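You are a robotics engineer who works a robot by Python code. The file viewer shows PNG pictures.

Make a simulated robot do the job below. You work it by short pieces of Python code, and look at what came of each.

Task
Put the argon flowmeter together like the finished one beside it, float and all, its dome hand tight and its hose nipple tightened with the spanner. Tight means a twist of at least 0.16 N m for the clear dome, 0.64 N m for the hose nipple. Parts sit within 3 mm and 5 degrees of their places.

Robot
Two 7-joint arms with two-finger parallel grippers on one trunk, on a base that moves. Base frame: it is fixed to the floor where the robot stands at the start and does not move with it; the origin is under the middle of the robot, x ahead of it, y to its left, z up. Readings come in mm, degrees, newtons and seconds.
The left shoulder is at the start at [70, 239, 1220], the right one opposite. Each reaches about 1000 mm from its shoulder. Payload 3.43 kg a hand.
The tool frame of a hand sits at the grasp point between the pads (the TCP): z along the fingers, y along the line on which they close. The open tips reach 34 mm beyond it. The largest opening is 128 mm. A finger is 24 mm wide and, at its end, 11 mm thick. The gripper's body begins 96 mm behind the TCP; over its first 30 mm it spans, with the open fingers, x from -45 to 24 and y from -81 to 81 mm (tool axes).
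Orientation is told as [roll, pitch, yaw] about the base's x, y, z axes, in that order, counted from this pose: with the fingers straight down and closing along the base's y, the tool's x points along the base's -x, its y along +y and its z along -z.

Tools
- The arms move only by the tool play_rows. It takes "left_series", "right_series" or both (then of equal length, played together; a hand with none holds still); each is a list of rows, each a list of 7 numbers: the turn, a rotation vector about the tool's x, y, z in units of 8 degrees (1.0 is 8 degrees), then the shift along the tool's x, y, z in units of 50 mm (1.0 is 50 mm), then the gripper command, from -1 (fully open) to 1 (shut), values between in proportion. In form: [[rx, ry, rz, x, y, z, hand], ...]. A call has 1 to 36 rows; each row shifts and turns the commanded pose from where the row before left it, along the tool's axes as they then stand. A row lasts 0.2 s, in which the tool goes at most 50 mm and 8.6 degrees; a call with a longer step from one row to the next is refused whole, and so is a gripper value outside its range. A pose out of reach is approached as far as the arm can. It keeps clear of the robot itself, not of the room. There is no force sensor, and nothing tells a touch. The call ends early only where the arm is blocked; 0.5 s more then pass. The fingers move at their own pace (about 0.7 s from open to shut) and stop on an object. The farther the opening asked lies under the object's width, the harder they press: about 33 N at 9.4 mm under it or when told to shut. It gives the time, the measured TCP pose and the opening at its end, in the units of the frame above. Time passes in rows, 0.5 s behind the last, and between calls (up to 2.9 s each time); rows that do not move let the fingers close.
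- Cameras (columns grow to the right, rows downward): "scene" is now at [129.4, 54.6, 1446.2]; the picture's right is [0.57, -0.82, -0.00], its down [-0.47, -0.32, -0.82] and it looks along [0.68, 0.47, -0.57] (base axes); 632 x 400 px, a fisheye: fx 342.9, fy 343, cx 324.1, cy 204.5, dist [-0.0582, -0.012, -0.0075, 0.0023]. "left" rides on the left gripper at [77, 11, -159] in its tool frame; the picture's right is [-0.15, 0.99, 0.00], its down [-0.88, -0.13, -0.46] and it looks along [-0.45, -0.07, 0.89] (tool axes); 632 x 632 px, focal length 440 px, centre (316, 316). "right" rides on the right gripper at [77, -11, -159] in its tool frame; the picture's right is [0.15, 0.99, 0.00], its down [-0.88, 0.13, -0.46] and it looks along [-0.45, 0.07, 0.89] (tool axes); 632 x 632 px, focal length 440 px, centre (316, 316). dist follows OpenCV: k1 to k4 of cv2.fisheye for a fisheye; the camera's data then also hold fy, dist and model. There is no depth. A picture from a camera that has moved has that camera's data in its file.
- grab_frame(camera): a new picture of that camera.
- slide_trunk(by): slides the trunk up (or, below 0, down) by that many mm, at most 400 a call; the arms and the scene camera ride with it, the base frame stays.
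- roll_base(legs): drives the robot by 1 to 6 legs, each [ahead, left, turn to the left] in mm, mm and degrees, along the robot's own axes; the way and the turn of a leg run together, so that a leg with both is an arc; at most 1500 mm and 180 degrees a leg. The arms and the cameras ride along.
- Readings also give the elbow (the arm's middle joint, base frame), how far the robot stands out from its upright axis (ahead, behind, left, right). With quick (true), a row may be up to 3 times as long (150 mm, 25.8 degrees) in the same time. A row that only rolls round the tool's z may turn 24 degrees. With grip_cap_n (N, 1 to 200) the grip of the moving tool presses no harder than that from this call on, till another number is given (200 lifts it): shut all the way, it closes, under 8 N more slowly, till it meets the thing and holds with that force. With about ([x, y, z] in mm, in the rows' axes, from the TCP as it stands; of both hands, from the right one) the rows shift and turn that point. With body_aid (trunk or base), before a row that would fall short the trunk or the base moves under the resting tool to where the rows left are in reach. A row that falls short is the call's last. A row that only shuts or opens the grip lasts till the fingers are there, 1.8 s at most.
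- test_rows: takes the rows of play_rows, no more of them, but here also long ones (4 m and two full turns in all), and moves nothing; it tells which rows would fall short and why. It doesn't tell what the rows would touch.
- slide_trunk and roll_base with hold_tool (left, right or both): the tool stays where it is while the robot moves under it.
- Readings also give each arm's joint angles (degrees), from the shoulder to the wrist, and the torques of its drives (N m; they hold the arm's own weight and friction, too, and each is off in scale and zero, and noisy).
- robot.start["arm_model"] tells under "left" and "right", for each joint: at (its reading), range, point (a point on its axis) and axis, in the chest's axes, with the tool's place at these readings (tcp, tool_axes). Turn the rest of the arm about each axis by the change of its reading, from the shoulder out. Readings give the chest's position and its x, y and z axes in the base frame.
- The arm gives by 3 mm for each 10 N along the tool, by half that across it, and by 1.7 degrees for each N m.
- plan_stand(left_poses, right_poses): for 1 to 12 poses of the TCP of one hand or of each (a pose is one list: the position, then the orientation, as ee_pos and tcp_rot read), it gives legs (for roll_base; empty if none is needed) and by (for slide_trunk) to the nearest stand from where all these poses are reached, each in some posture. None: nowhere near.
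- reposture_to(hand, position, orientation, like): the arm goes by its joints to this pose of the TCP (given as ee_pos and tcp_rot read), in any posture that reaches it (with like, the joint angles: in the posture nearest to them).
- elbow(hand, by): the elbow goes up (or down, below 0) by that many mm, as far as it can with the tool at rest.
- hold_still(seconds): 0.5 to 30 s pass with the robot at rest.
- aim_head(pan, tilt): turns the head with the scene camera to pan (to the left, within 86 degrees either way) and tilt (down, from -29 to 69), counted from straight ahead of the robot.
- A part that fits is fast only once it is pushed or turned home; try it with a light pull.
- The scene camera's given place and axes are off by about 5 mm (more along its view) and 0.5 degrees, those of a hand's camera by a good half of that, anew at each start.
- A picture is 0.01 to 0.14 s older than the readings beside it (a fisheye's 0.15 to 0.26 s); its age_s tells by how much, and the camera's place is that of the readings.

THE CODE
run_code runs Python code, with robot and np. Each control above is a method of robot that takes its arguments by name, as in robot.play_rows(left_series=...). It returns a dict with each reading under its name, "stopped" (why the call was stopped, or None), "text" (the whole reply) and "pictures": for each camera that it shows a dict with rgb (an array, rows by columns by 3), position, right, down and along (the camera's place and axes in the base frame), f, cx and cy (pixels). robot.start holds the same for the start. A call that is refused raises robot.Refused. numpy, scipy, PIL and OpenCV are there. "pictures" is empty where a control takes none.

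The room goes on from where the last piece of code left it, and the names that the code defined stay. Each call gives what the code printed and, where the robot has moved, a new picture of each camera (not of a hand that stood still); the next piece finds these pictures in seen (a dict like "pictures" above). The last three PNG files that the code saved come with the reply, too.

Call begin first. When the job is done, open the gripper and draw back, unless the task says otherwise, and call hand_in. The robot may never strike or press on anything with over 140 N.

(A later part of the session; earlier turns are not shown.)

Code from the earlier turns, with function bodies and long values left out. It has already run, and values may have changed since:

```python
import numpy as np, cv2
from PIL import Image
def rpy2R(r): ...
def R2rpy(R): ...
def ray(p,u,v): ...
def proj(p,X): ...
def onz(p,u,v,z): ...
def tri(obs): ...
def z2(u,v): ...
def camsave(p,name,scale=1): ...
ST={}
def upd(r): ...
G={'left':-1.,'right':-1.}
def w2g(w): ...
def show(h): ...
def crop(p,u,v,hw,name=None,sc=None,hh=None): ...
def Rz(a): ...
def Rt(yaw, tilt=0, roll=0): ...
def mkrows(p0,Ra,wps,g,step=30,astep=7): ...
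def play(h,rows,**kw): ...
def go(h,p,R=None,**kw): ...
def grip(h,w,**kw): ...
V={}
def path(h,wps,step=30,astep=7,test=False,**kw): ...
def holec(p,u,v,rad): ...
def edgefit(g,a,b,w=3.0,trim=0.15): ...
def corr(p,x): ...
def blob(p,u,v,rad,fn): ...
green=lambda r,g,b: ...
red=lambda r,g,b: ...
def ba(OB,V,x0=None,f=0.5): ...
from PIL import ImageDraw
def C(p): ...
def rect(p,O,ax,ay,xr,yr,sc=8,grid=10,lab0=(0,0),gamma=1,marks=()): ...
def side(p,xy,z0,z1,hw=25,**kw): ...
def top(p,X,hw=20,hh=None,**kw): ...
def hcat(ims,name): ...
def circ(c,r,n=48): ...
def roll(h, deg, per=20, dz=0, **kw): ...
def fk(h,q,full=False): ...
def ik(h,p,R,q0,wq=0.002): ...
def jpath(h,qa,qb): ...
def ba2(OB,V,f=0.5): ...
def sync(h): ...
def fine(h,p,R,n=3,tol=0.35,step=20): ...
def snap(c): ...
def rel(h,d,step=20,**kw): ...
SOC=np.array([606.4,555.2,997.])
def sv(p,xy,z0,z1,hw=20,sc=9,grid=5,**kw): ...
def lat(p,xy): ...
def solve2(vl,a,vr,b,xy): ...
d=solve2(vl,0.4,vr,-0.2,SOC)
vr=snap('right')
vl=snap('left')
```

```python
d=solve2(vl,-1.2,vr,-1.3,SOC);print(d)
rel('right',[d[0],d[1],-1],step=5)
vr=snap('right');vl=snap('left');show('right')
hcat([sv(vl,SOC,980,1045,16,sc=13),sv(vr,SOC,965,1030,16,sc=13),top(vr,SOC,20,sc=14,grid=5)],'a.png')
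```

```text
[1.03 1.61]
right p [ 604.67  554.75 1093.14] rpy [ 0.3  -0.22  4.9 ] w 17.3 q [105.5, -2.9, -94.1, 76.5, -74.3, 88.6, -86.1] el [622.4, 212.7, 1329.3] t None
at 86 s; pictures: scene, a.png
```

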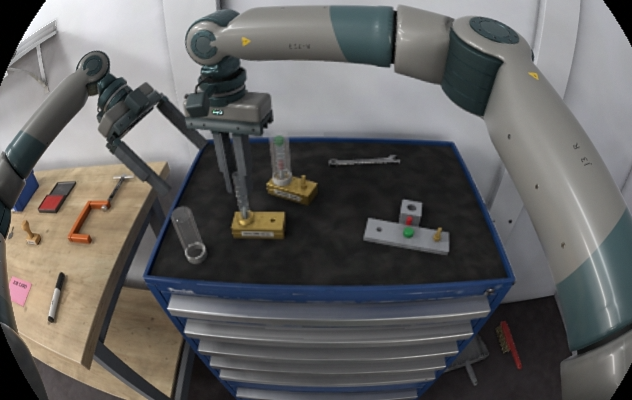

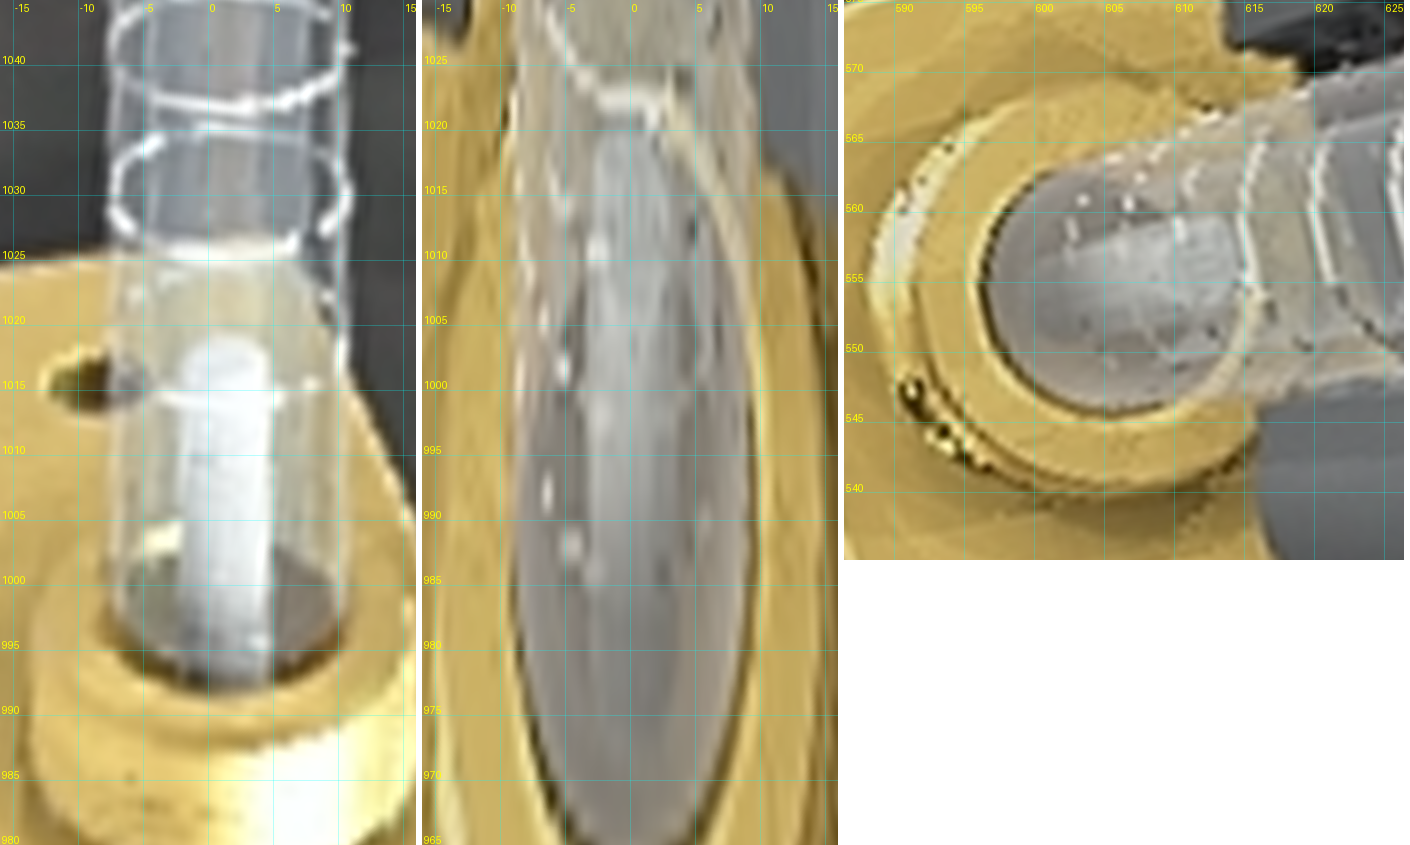

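```python
r=rel('right',[0,0,-7],step=2); print(r['right_joint torques'])
vr=snap('right');vl=snap('left');show('right')
hcat([sv(vl,SOC,980,1090,16,sc=8),top(vr,SOC,20,sc=14,grid=5),crop(vr,316,290,80,sc=4)],'a.png')
```

```text
[17.52, 4.33, 7.66, -1.28, 0.03, -0.1, -0.05]
right p [ 603.49  555.03 1086.45] rpy [ 0.25 -0.31  4.96] w 17.3 q [105.1, -3.0, -94.4, 76.9, -74.8, 88.1, -85.8] el [619.2, 211.0, 1327.3] t None
at 87 s; pictures: scene, right, a.png
```

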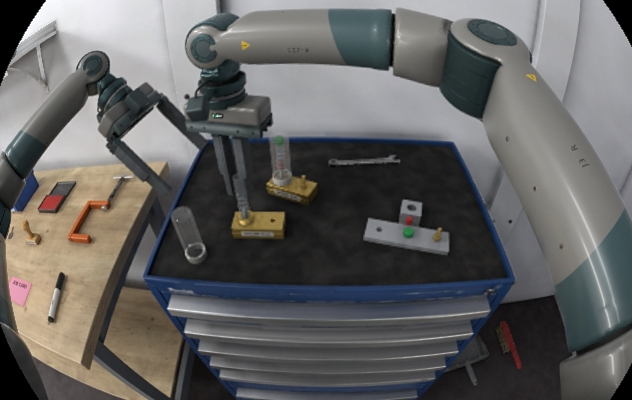

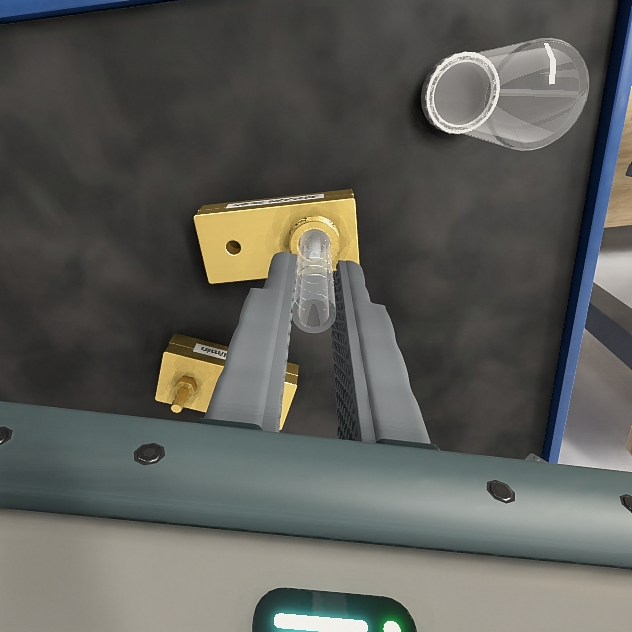

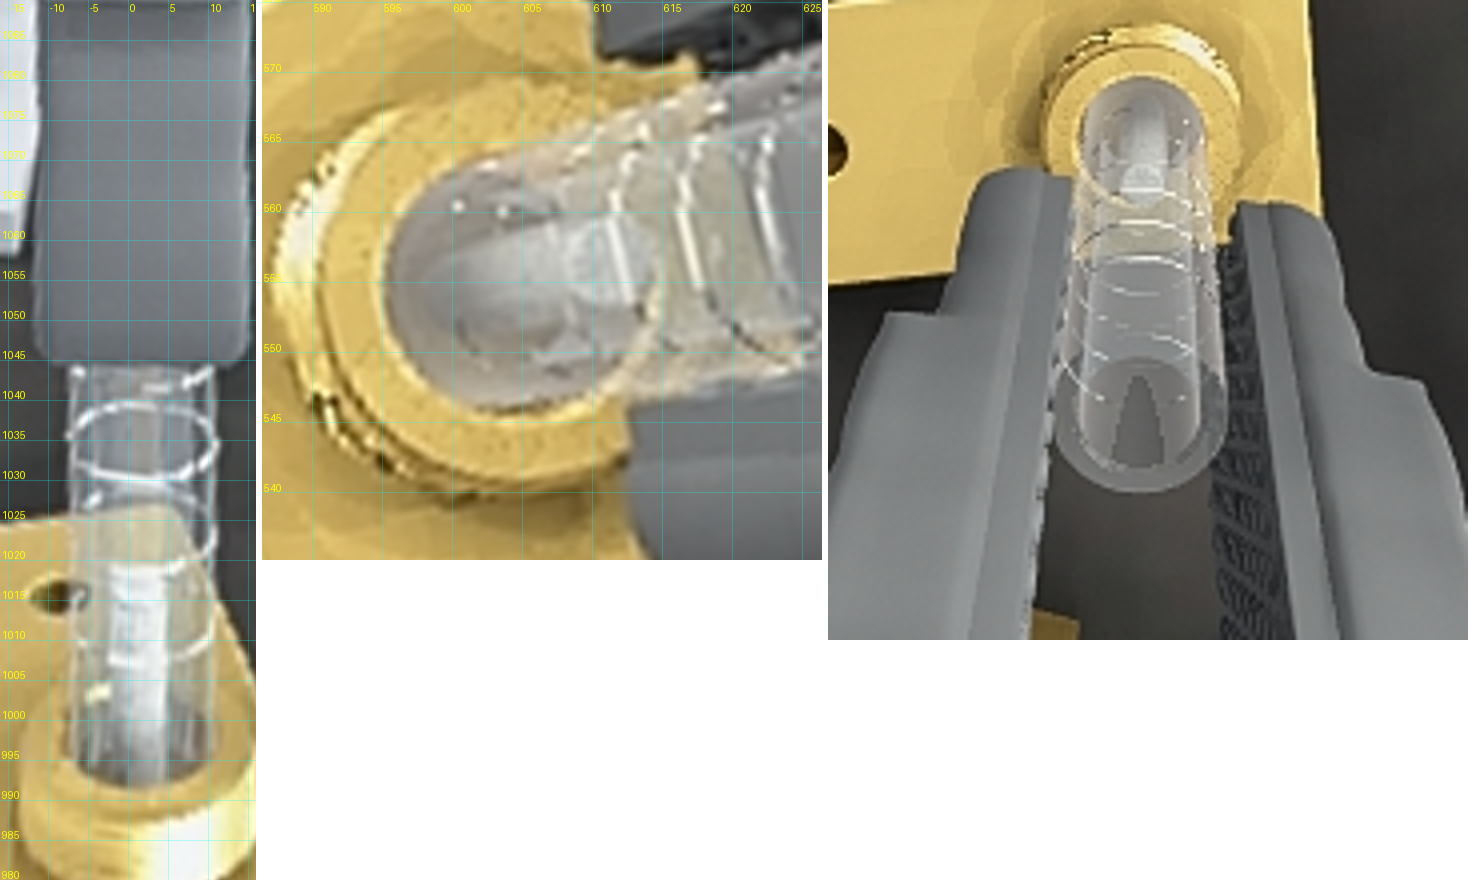

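```python
def wrench(h,dtq,q=None):
    p,R,pts,axs=fk(h,q or ST[h]['q'],True)
    J=np.cross(axs,(p-pts)/1000)
    wgt=1/np.array([.5,.5,.4,.4,.1,.1,1e3])
    return -np.linalg.lstsq(J*wgt[:,None],np.array(dtq)*wgt,rcond=None)[0]
tq0=np.array(ST['right']['tq'])
for i in range(5):
    r=rel('right',[0,0,-2],step=1);vr=snap('right')
    print(ST['right']['p'],r['right_joint torques'],'F',wrench('right',np.array(r['right_joint torques'])-tq0))
vl=snap('left')
hcat([sv(vl,SOC,980,1090,16,sc=8),sv(V['r3'],[733.0,540.4],980,1090,16,sc=8),crop(vr,316,290,80,sc=4)],'a.png')
```

```text
[ 604.16  554.43 1084.6 ] [17.8, 3.16, 8.07, -2.57, -0.15, -0.06, -0.22] F [-0.57 -0.39 -0.76]
[ 605.22  555.43 1081.63] [18.06, 3.7, 8.64, -2.52, -0.27, -0.04, -0.16] F [-0.97 -0.35 -1.75]
[ 605.71  554.77 1080.17] [17.75, 3.23, 7.61, -2.62, -0.2, 0.04, -0.24] F [-0.86 -0.01 -0.26]
[ 605.68  554.79 1080.18] [17.29, 3.34, 7.05, -2.73, -0.3, -0.17, -0.13] F [-1.31 -0.87  1.1 ]
[ 605.65  554.8  1080.19] [14.9, 2.57, 5.99, -1.39, -0.38, -0.16, -0.19] F [-1.17 -0.97  5.51]
at 90 s; pictures: scene, right, a.png
```

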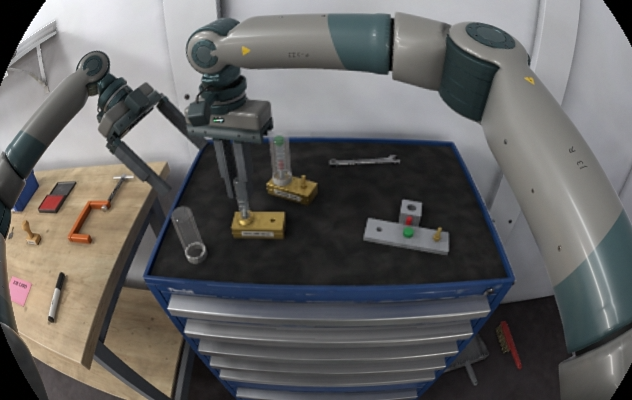

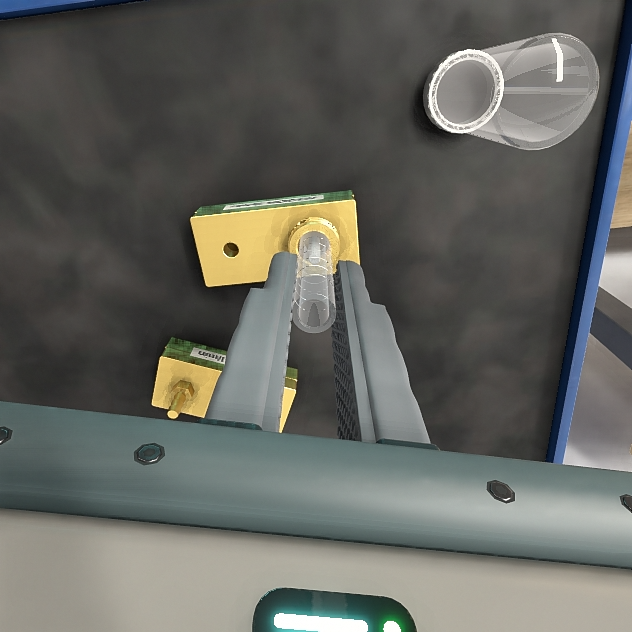

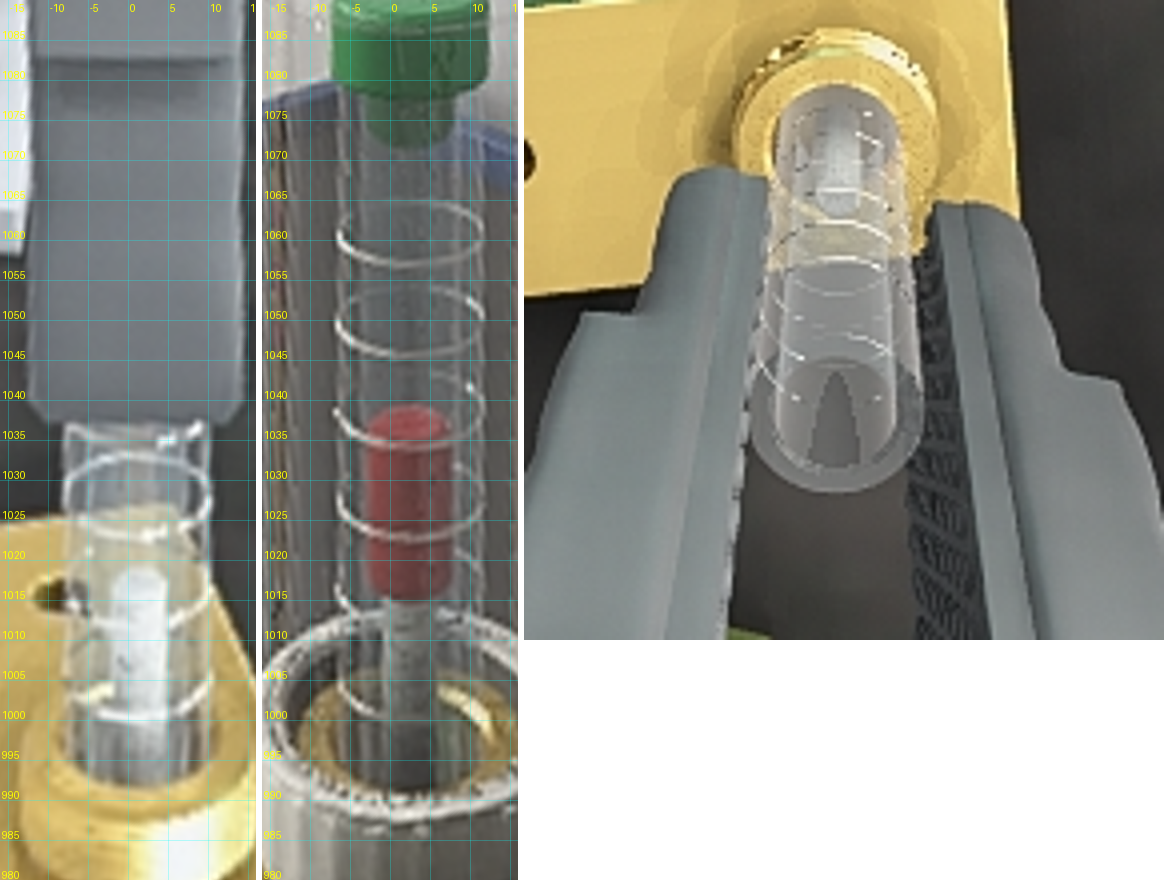

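```python
r=rel('right',[0,0,-1.5],step=1);vr=snap('right');print(ST['right']['p'],'F',wrench('right',np.array(r['right_joint torques'])-tq0))
r=rel('right',[0,0,4],step=2);vr=snap('right');print(ST['right']['p'],'F',wrench('right',np.array(r['right_joint torques'])-tq0))
grip('right',40)
rel('right',[0,0,60],step=15)
vr=snap('right');vl=snap('left');show('right')
hcat([sv(vl,SOC,980,1090,16,sc=8),top(vr,[605.3,554.8,1080.5],20,sc=14,grid=5),top(vr,[605.3,554.8,997],20,sc=14,grid=5)],'a.png')
```

```text
[ 605.67  554.89 1080.15] F [-1.27 -1.05  7.95]
[ 605.76  555.08 1080.18] F [-1.58 -1.31  0.43]
right p [ 603.98  555.94 1139.37] rpy [ 0.05 -0.17  4.91] w 40.2 q [108.5, -3.7, -91.5, 73.4, -71.9, 92.5, -87.7] el [609.7, 212.8, 1350.7] t None
at 94 s; pictures: scene, right, a.png
```

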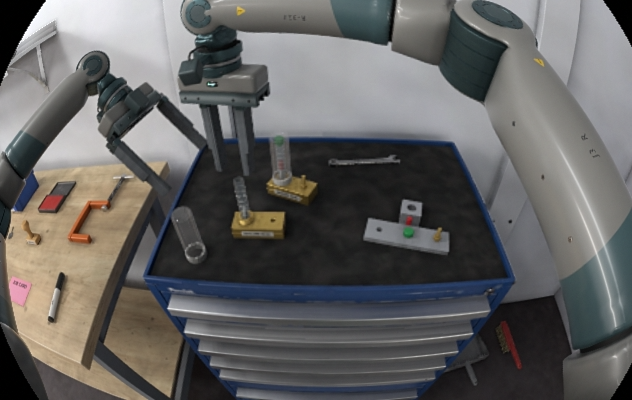

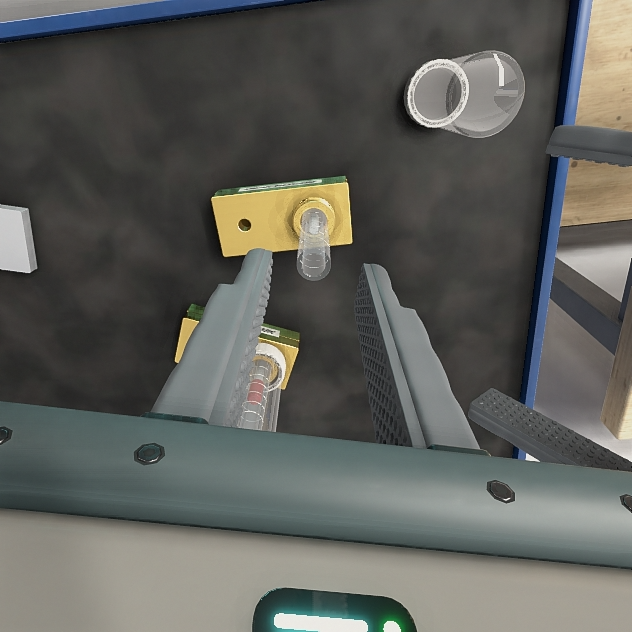

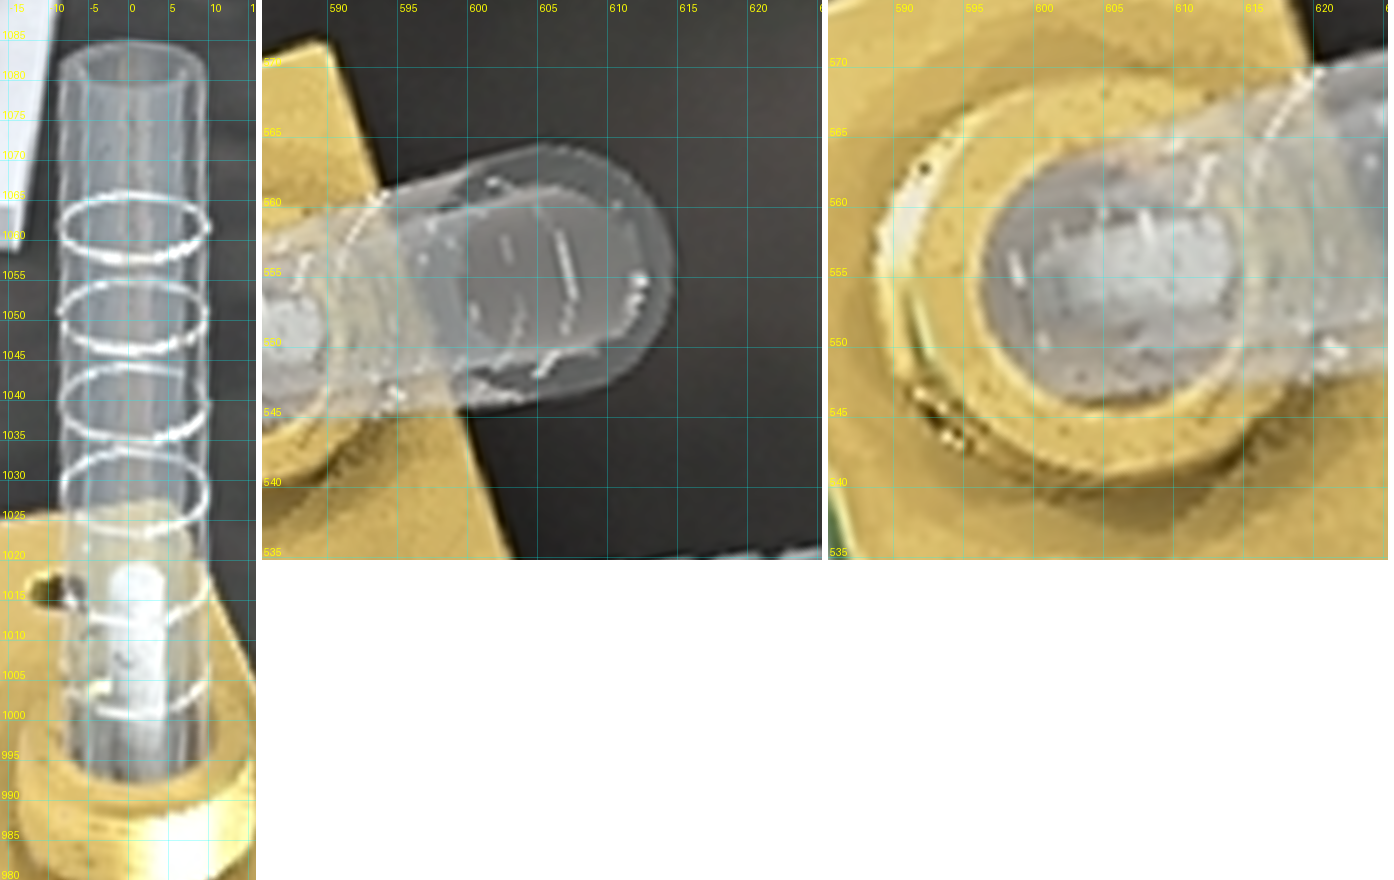

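```python
TT=np.array([605.6,555.0,1081.])
FL=np.array([716.7,268.6,983.5]);ra=np.array([np.cos(np.radians(4.7)),np.sin(np.radians(4.7)),0]);rb=np.array([-ra[1],ra[0],0])
G['right']=w2g(28)
tgt=FL-5.5*ra
path('right',[([610,540,1160],Rt(5)),([640,420,1160],Rt(5)),([tgt[0],tgt[1],1100],Rt(4.7)),([tgt[0],tgt[1],1035],Rt(4.7),15)],step=30)
vr=snap('right');show('right');V['r10']=vr
def fing(v,z=34,w=None,th=11):
    w=v['w'] if w is None else w;out=[]
    for sg in(1,-1):
        out.append(np.array([v['tp']+v['tR']@np.array([x,sg*y,z]) for x,y in[(-12,w/2),(12,w/2),(12,w/2+th),(-12,w/2+th),(-12,w/2)]]))
    return out
def atz(ms,z): return [np.c_[m[:,:2],np.full(len(m),z)] for m in ms]
hcat([top(vr,[716,268,983.5],35,sc=10,grid=5,marks=[circ(FL,5)]+atz(fing(vr),983.5)),top(vr,[716,268,989],35,sc=10,grid=5,marks=atz(fing(vr),989)+[circ([745.3,268.9,989],9.5)])],'a.png')
hcat([sv(V[k],FL,950,1000,20,sc=12) for k in ['r4','r5','r6']],'b.png')
```

```text
right p [ 713.4   268.15 1033.91] rpy [0.09 0.09 4.62] w 28.1 q [99.8, 36.2, -95.9, 105.2, -82.5, 87.7, -96.0] el [666.9, -68.9, 1280.8] t None
at 98 s; pictures: scene, right, a.png, b.png
```

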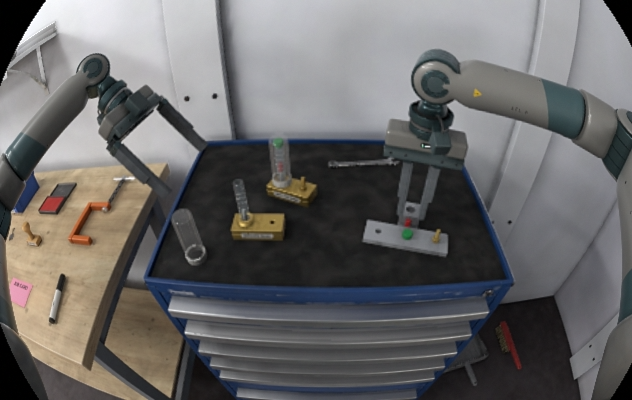

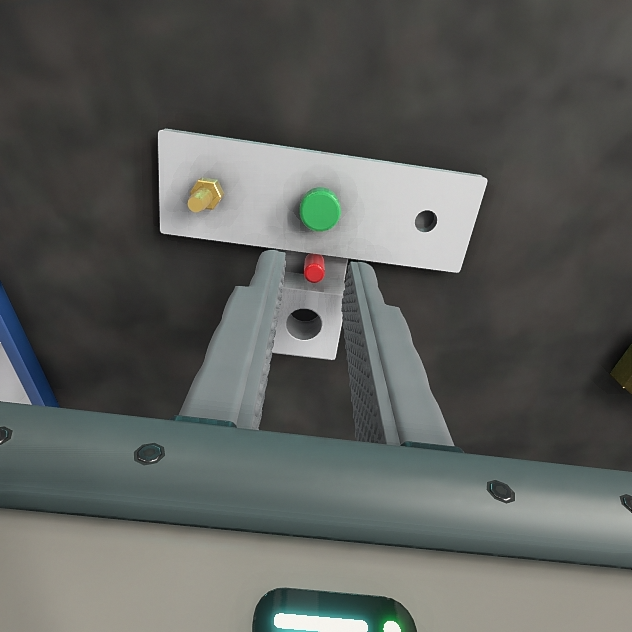

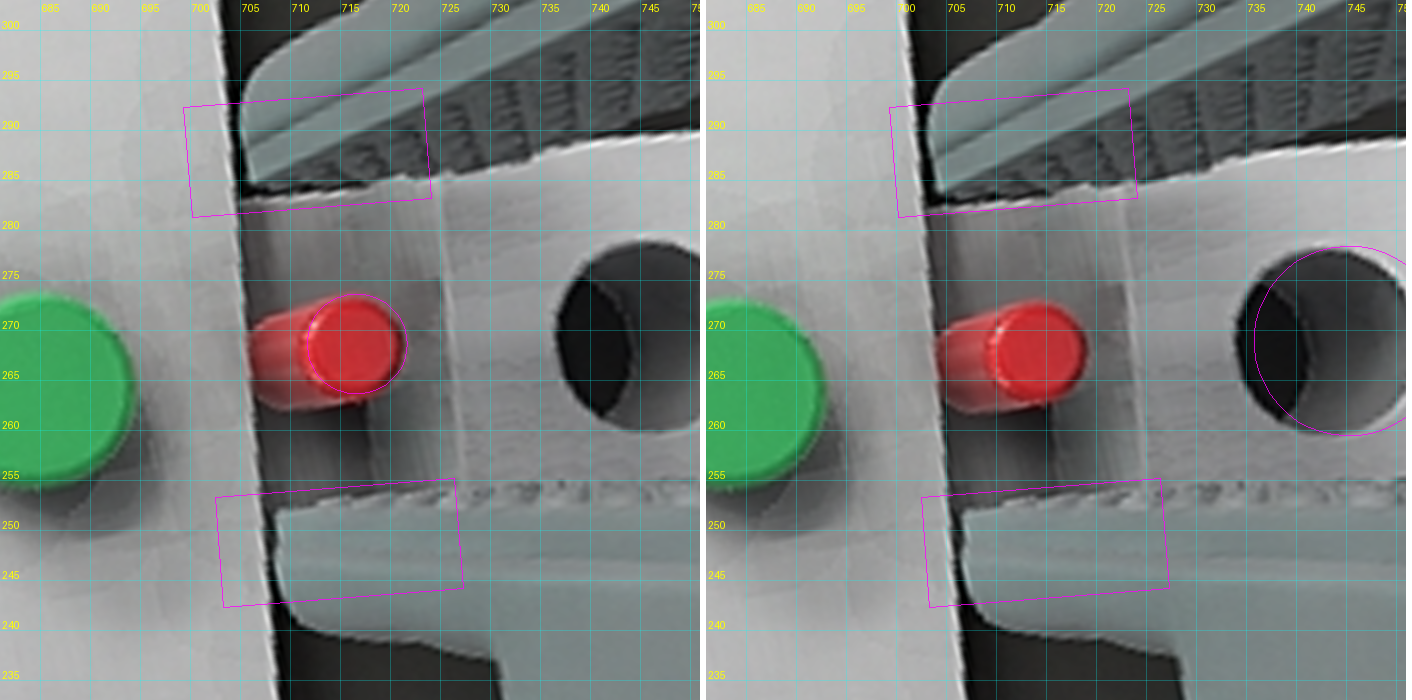

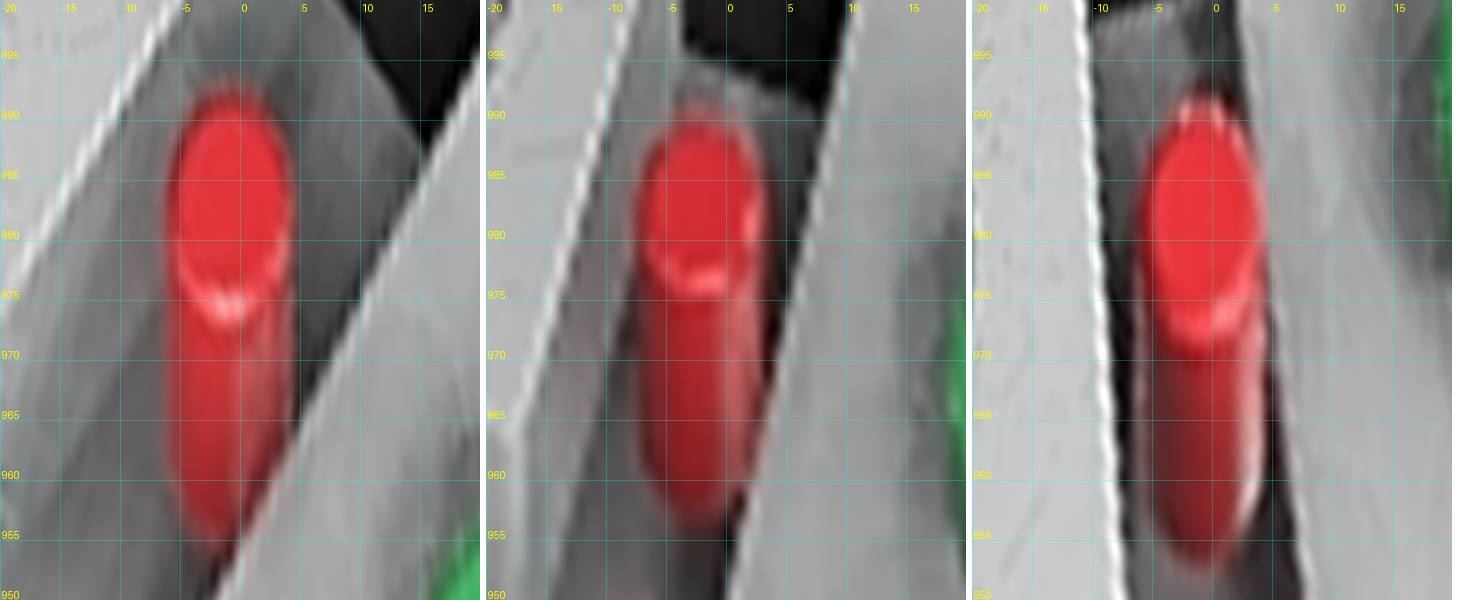

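```python
rel('right',[-2.6,0,-12],step=6)
vr=snap('right');show('right')
a=top(vr,[716,268,984],25,sc=12,grid=5,marks=atz(fing(vr),984))
rel('right',[0,0,-13.5],step=4)
vr=snap('right');show('right')
hcat([a,top(vr,[716,268,983],25,sc=12,grid=5,marks=atz(fing(vr),983))],'a.png')
```

```text
right p [ 709.63  267.67 1023.25] rpy [0.09 0.1  4.59] w 28.1 q [98.9, 36.3, -96.3, 106.2, -83.5, 86.9, -95.2] el [672.0, -71.9, 1274.1] t None
right p [ 709.63  267.82 1008.71] rpy [0.07 0.08 4.61] w 28.1 q [98.6, 36.2, -97.9, 106.3, -84.2, 85.2, -95.2] el [666.8, -66.6, 1268.8] t None
at 100 s; pictures: scene, right, a.png
```

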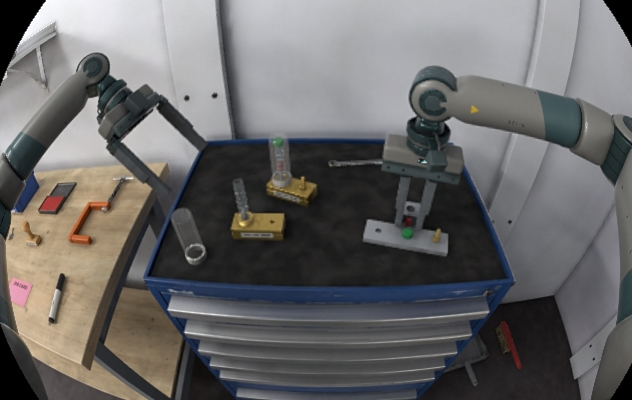

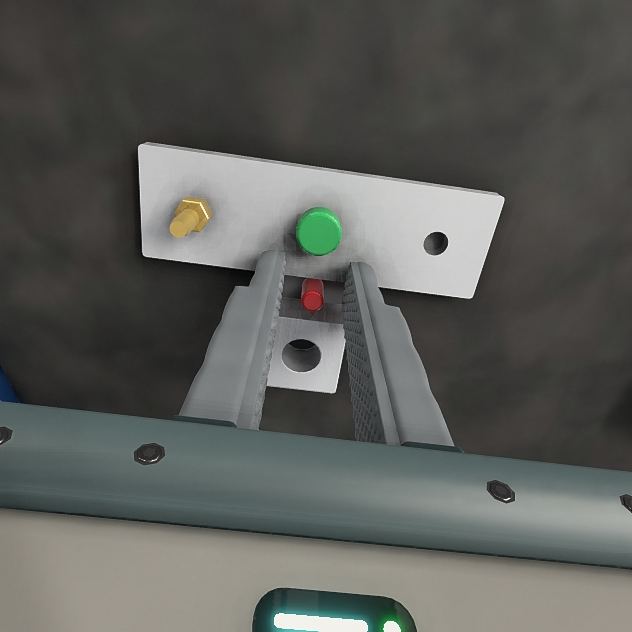

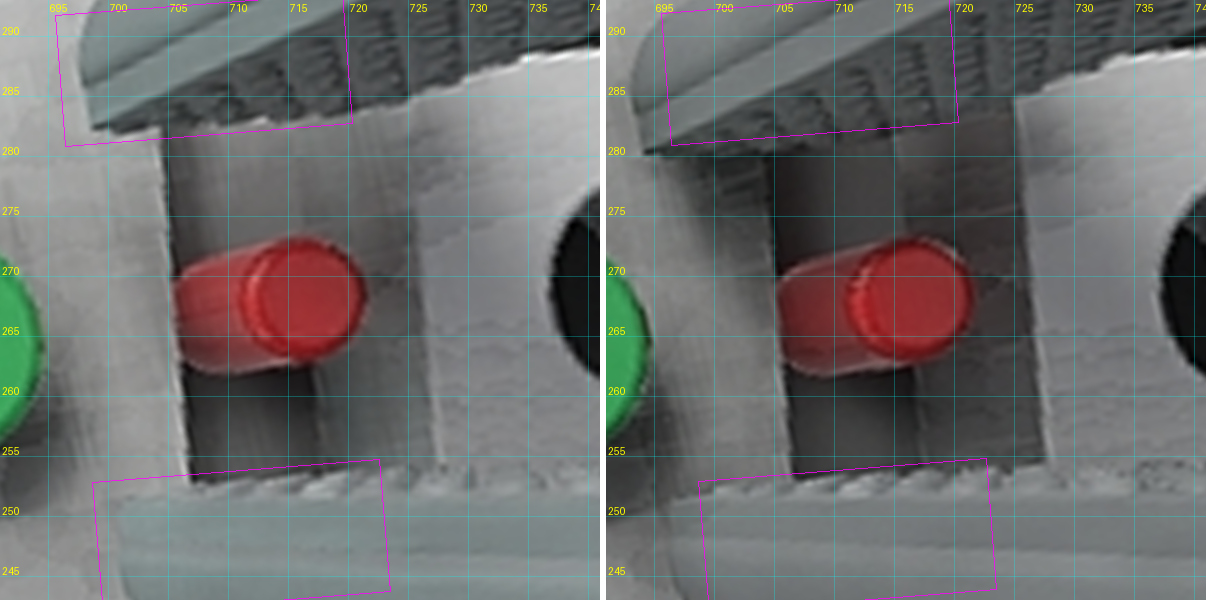

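```python
rel('right',[1.5,-0.1,0])
r=grip('right',0,grip_cap_n=7); print(r['right_grip_width'])
robot.hold_still(seconds=0.5)
v=snap('right');show('right')
rel('right',[0,0,10],step=4);rel('right',[0,0,40],step=15)
v2=snap('right');show('right')
hcat([crop(v,316,280,60,sc=5),crop(v2,316,280,60,sc=5)],'a.png')
```

```text
9.5
right p [ 711.74  267.78 1008.52] rpy [-0.16  0.19  4.57] w 9.5 q [98.6, 36.1, -97.9, 105.9, -84.2, 85.4, -95.5] el [671.5, -71.1, 1272.7] t None
right p [ 710.98  268.02 1059.79] rpy [-0.15  0.17  4.6 ] w 9.5 q [102.2, 35.9, -95.2, 104.9, -80.0, 89.5, -96.1] el [664.9, -70.7, 1297.6] t None
at 105 s; pictures: scene, right, a.png
```

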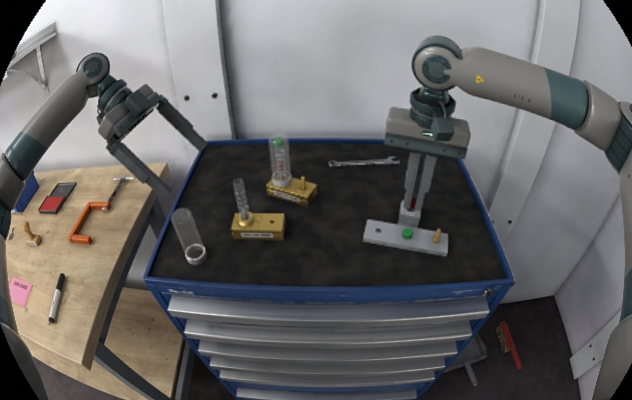

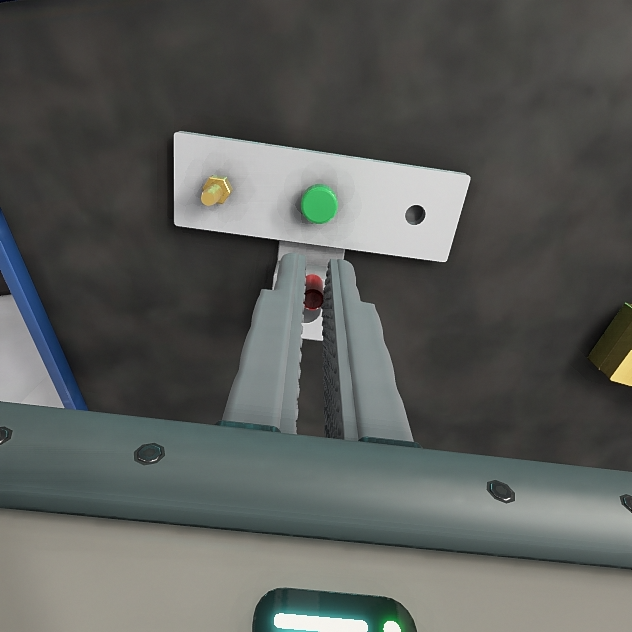

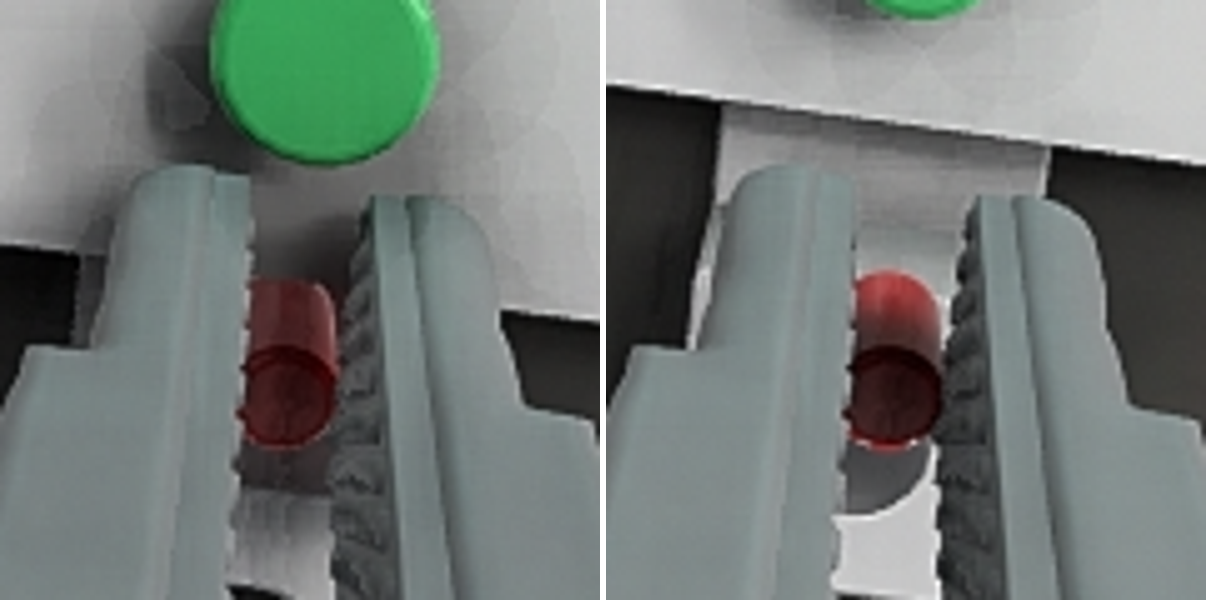

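```python
tgt=TT-5.2*ra
path('right',[([700,300,1150],Rt(4.7)),([630,430,1165],Rt(4.7)),([tgt[0],tgt[1],1160],Rt(4.7)),([tgt[0],tgt[1],1134],Rt(4.7),8)],step=25)
def duo(X,z0,z1,hw=16,sc=14,zt=None,name='a.png'):
    vr=snap('right');vl=snap('left');show('right')
    hcat([sv(vl,X,z0,z1,hw,sc=sc),sv(vr,X,z0-10,z1+10,hw,sc=sc),top(vr,[X[0],X[1],zt or X[2]],18,sc=14,grid=5)],name)
    return vl,vr
vl,vr=duo(TT,1065,1105)
```

```text
right p [ 599.51  553.76 1133.73] rpy [ 0.45 -0.17  4.61] w 9.5 q [107.8, -3.2, -91.4, 75.4, -72.6, 91.7, -86.0] el [615.8, 209.7, 1349.6] t None
at 110 s; pictures: scene, right, a.png
```

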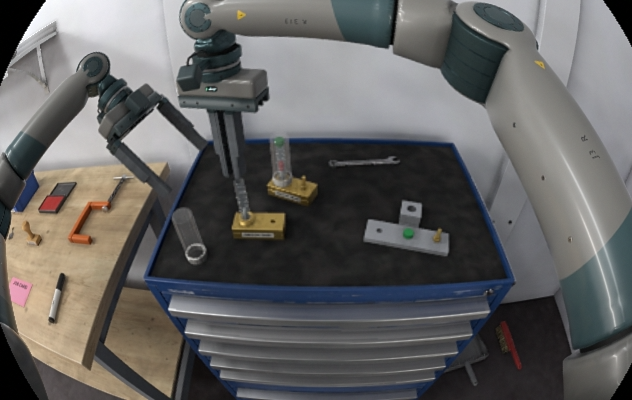

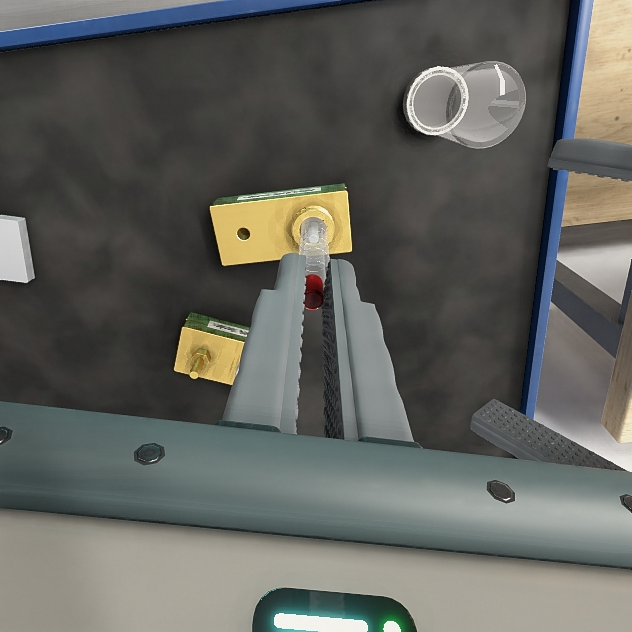

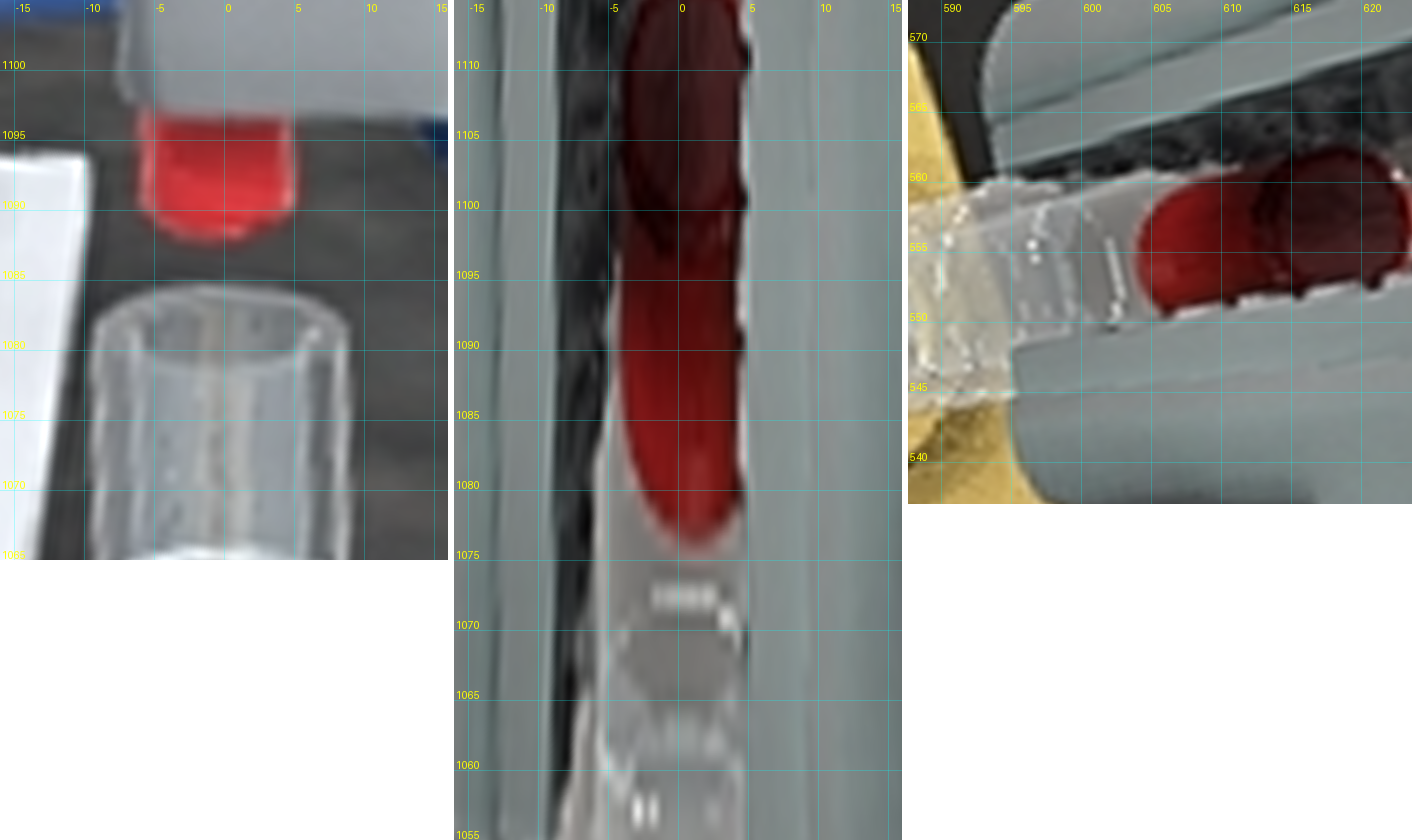

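```python
def strip(p,xy,z0,z1,hw=16,sc=22,sq=0.25):
    im=side(p,xy,z0,z1,hw,sc=sc,grid=0); im=im.resize((im.width,int(im.height*sq)),Image.LANCZOS);d=ImageDraw.Draw(im,'RGBA')
    for x in range(-int(hw),int(hw)+1):
        px=(x+hw)*sc
        if x%5==0: d.line([px,0,px,im.height],fill=(0,255,255,90));d.text((px+2,2),str(x),fill=(255,255,0))
        else: d.line([px,0,px,8],fill=(0,255,255,200))
    for z in range(int(z0//10*10),int(z1),10):
        py=(z1-z)*sc*sq;d.text((2,py-5),str(z),fill=(255,255,0))
    return im
hcat([strip(vr,TT,940,1120)],'a.png')
```

```text
at 110 s; pictures: a.png
```

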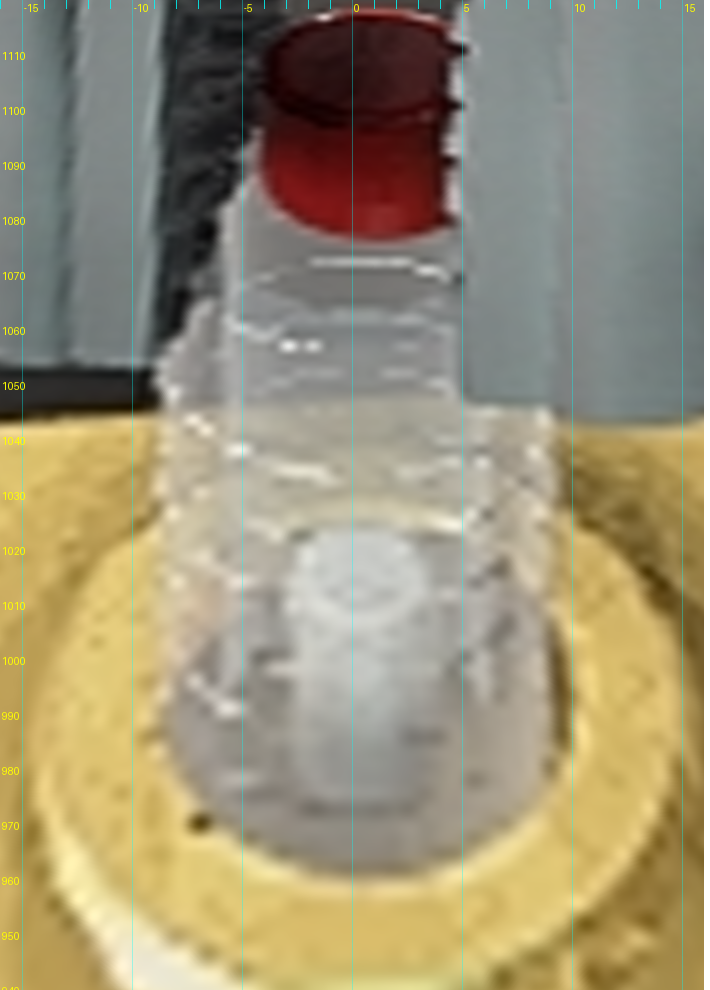

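```python
d=solve2(vl,0.1,vr,-0.8,TT)
rel('right',[d[0],d[1],-5.5],step=2)
def duo(X,zl,zr,hw=16,name='a.png',sql=.6):
    vr=snap('right');vl=snap('left');show('right')
    hcat([strip(vl,X,*zl,hw,sq=sql),strip(vr,X,*zr,hw)],name)
    return vl,vr
vl,vr=duo(TT,(1055,1105),(980,1120))
```

```text
right p [ 599.67  554.8  1128.32] rpy [ 0.44 -0.2   4.65] w 9.5 q [107.4, -3.2, -91.6, 75.5, -73.0, 91.3, -85.9] el [615.5, 211.8, 1347.7] t None
at 111 s; pictures: scene, right, a.png
```

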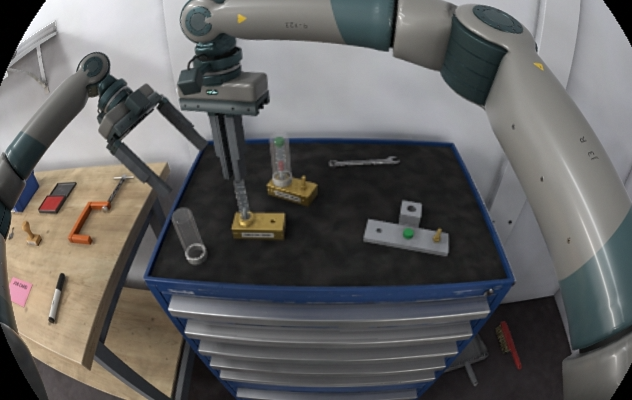

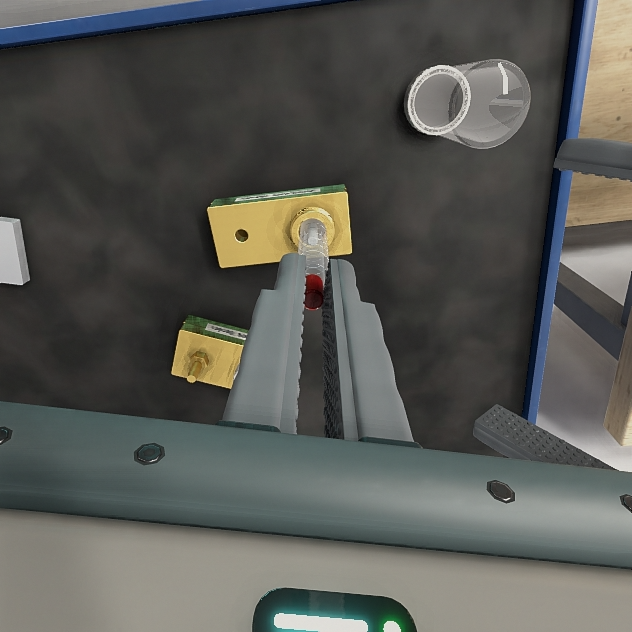

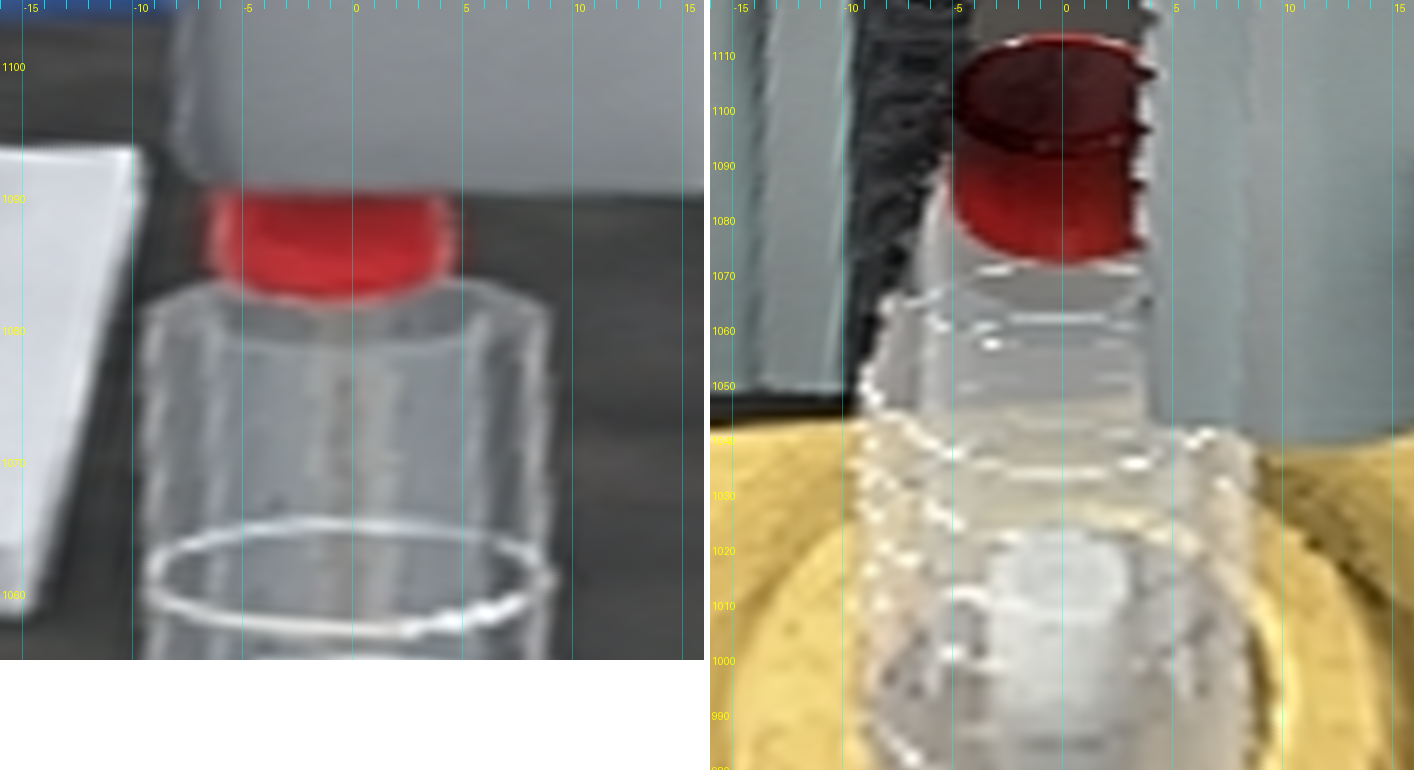

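```python
d=solve2(vl,0.55,vr,-0.2,TT)
rel('right',[d[0],d[1],-0.5])
rel('right',[0,0,-9.5],step=1.5)
vl,vr=duo(TT,(1055,1105),(980,1120))
```

```text
right p [ 598.93  552.6  1119.02] rpy [ 0.41 -0.16  4.69] w 9.5 q [106.7, -3.0, -92.0, 76.5, -73.6, 90.6, -85.4] el [618.2, 206.4, 1341.4] t None
at 113 s; pictures: scene, right, a.png
```

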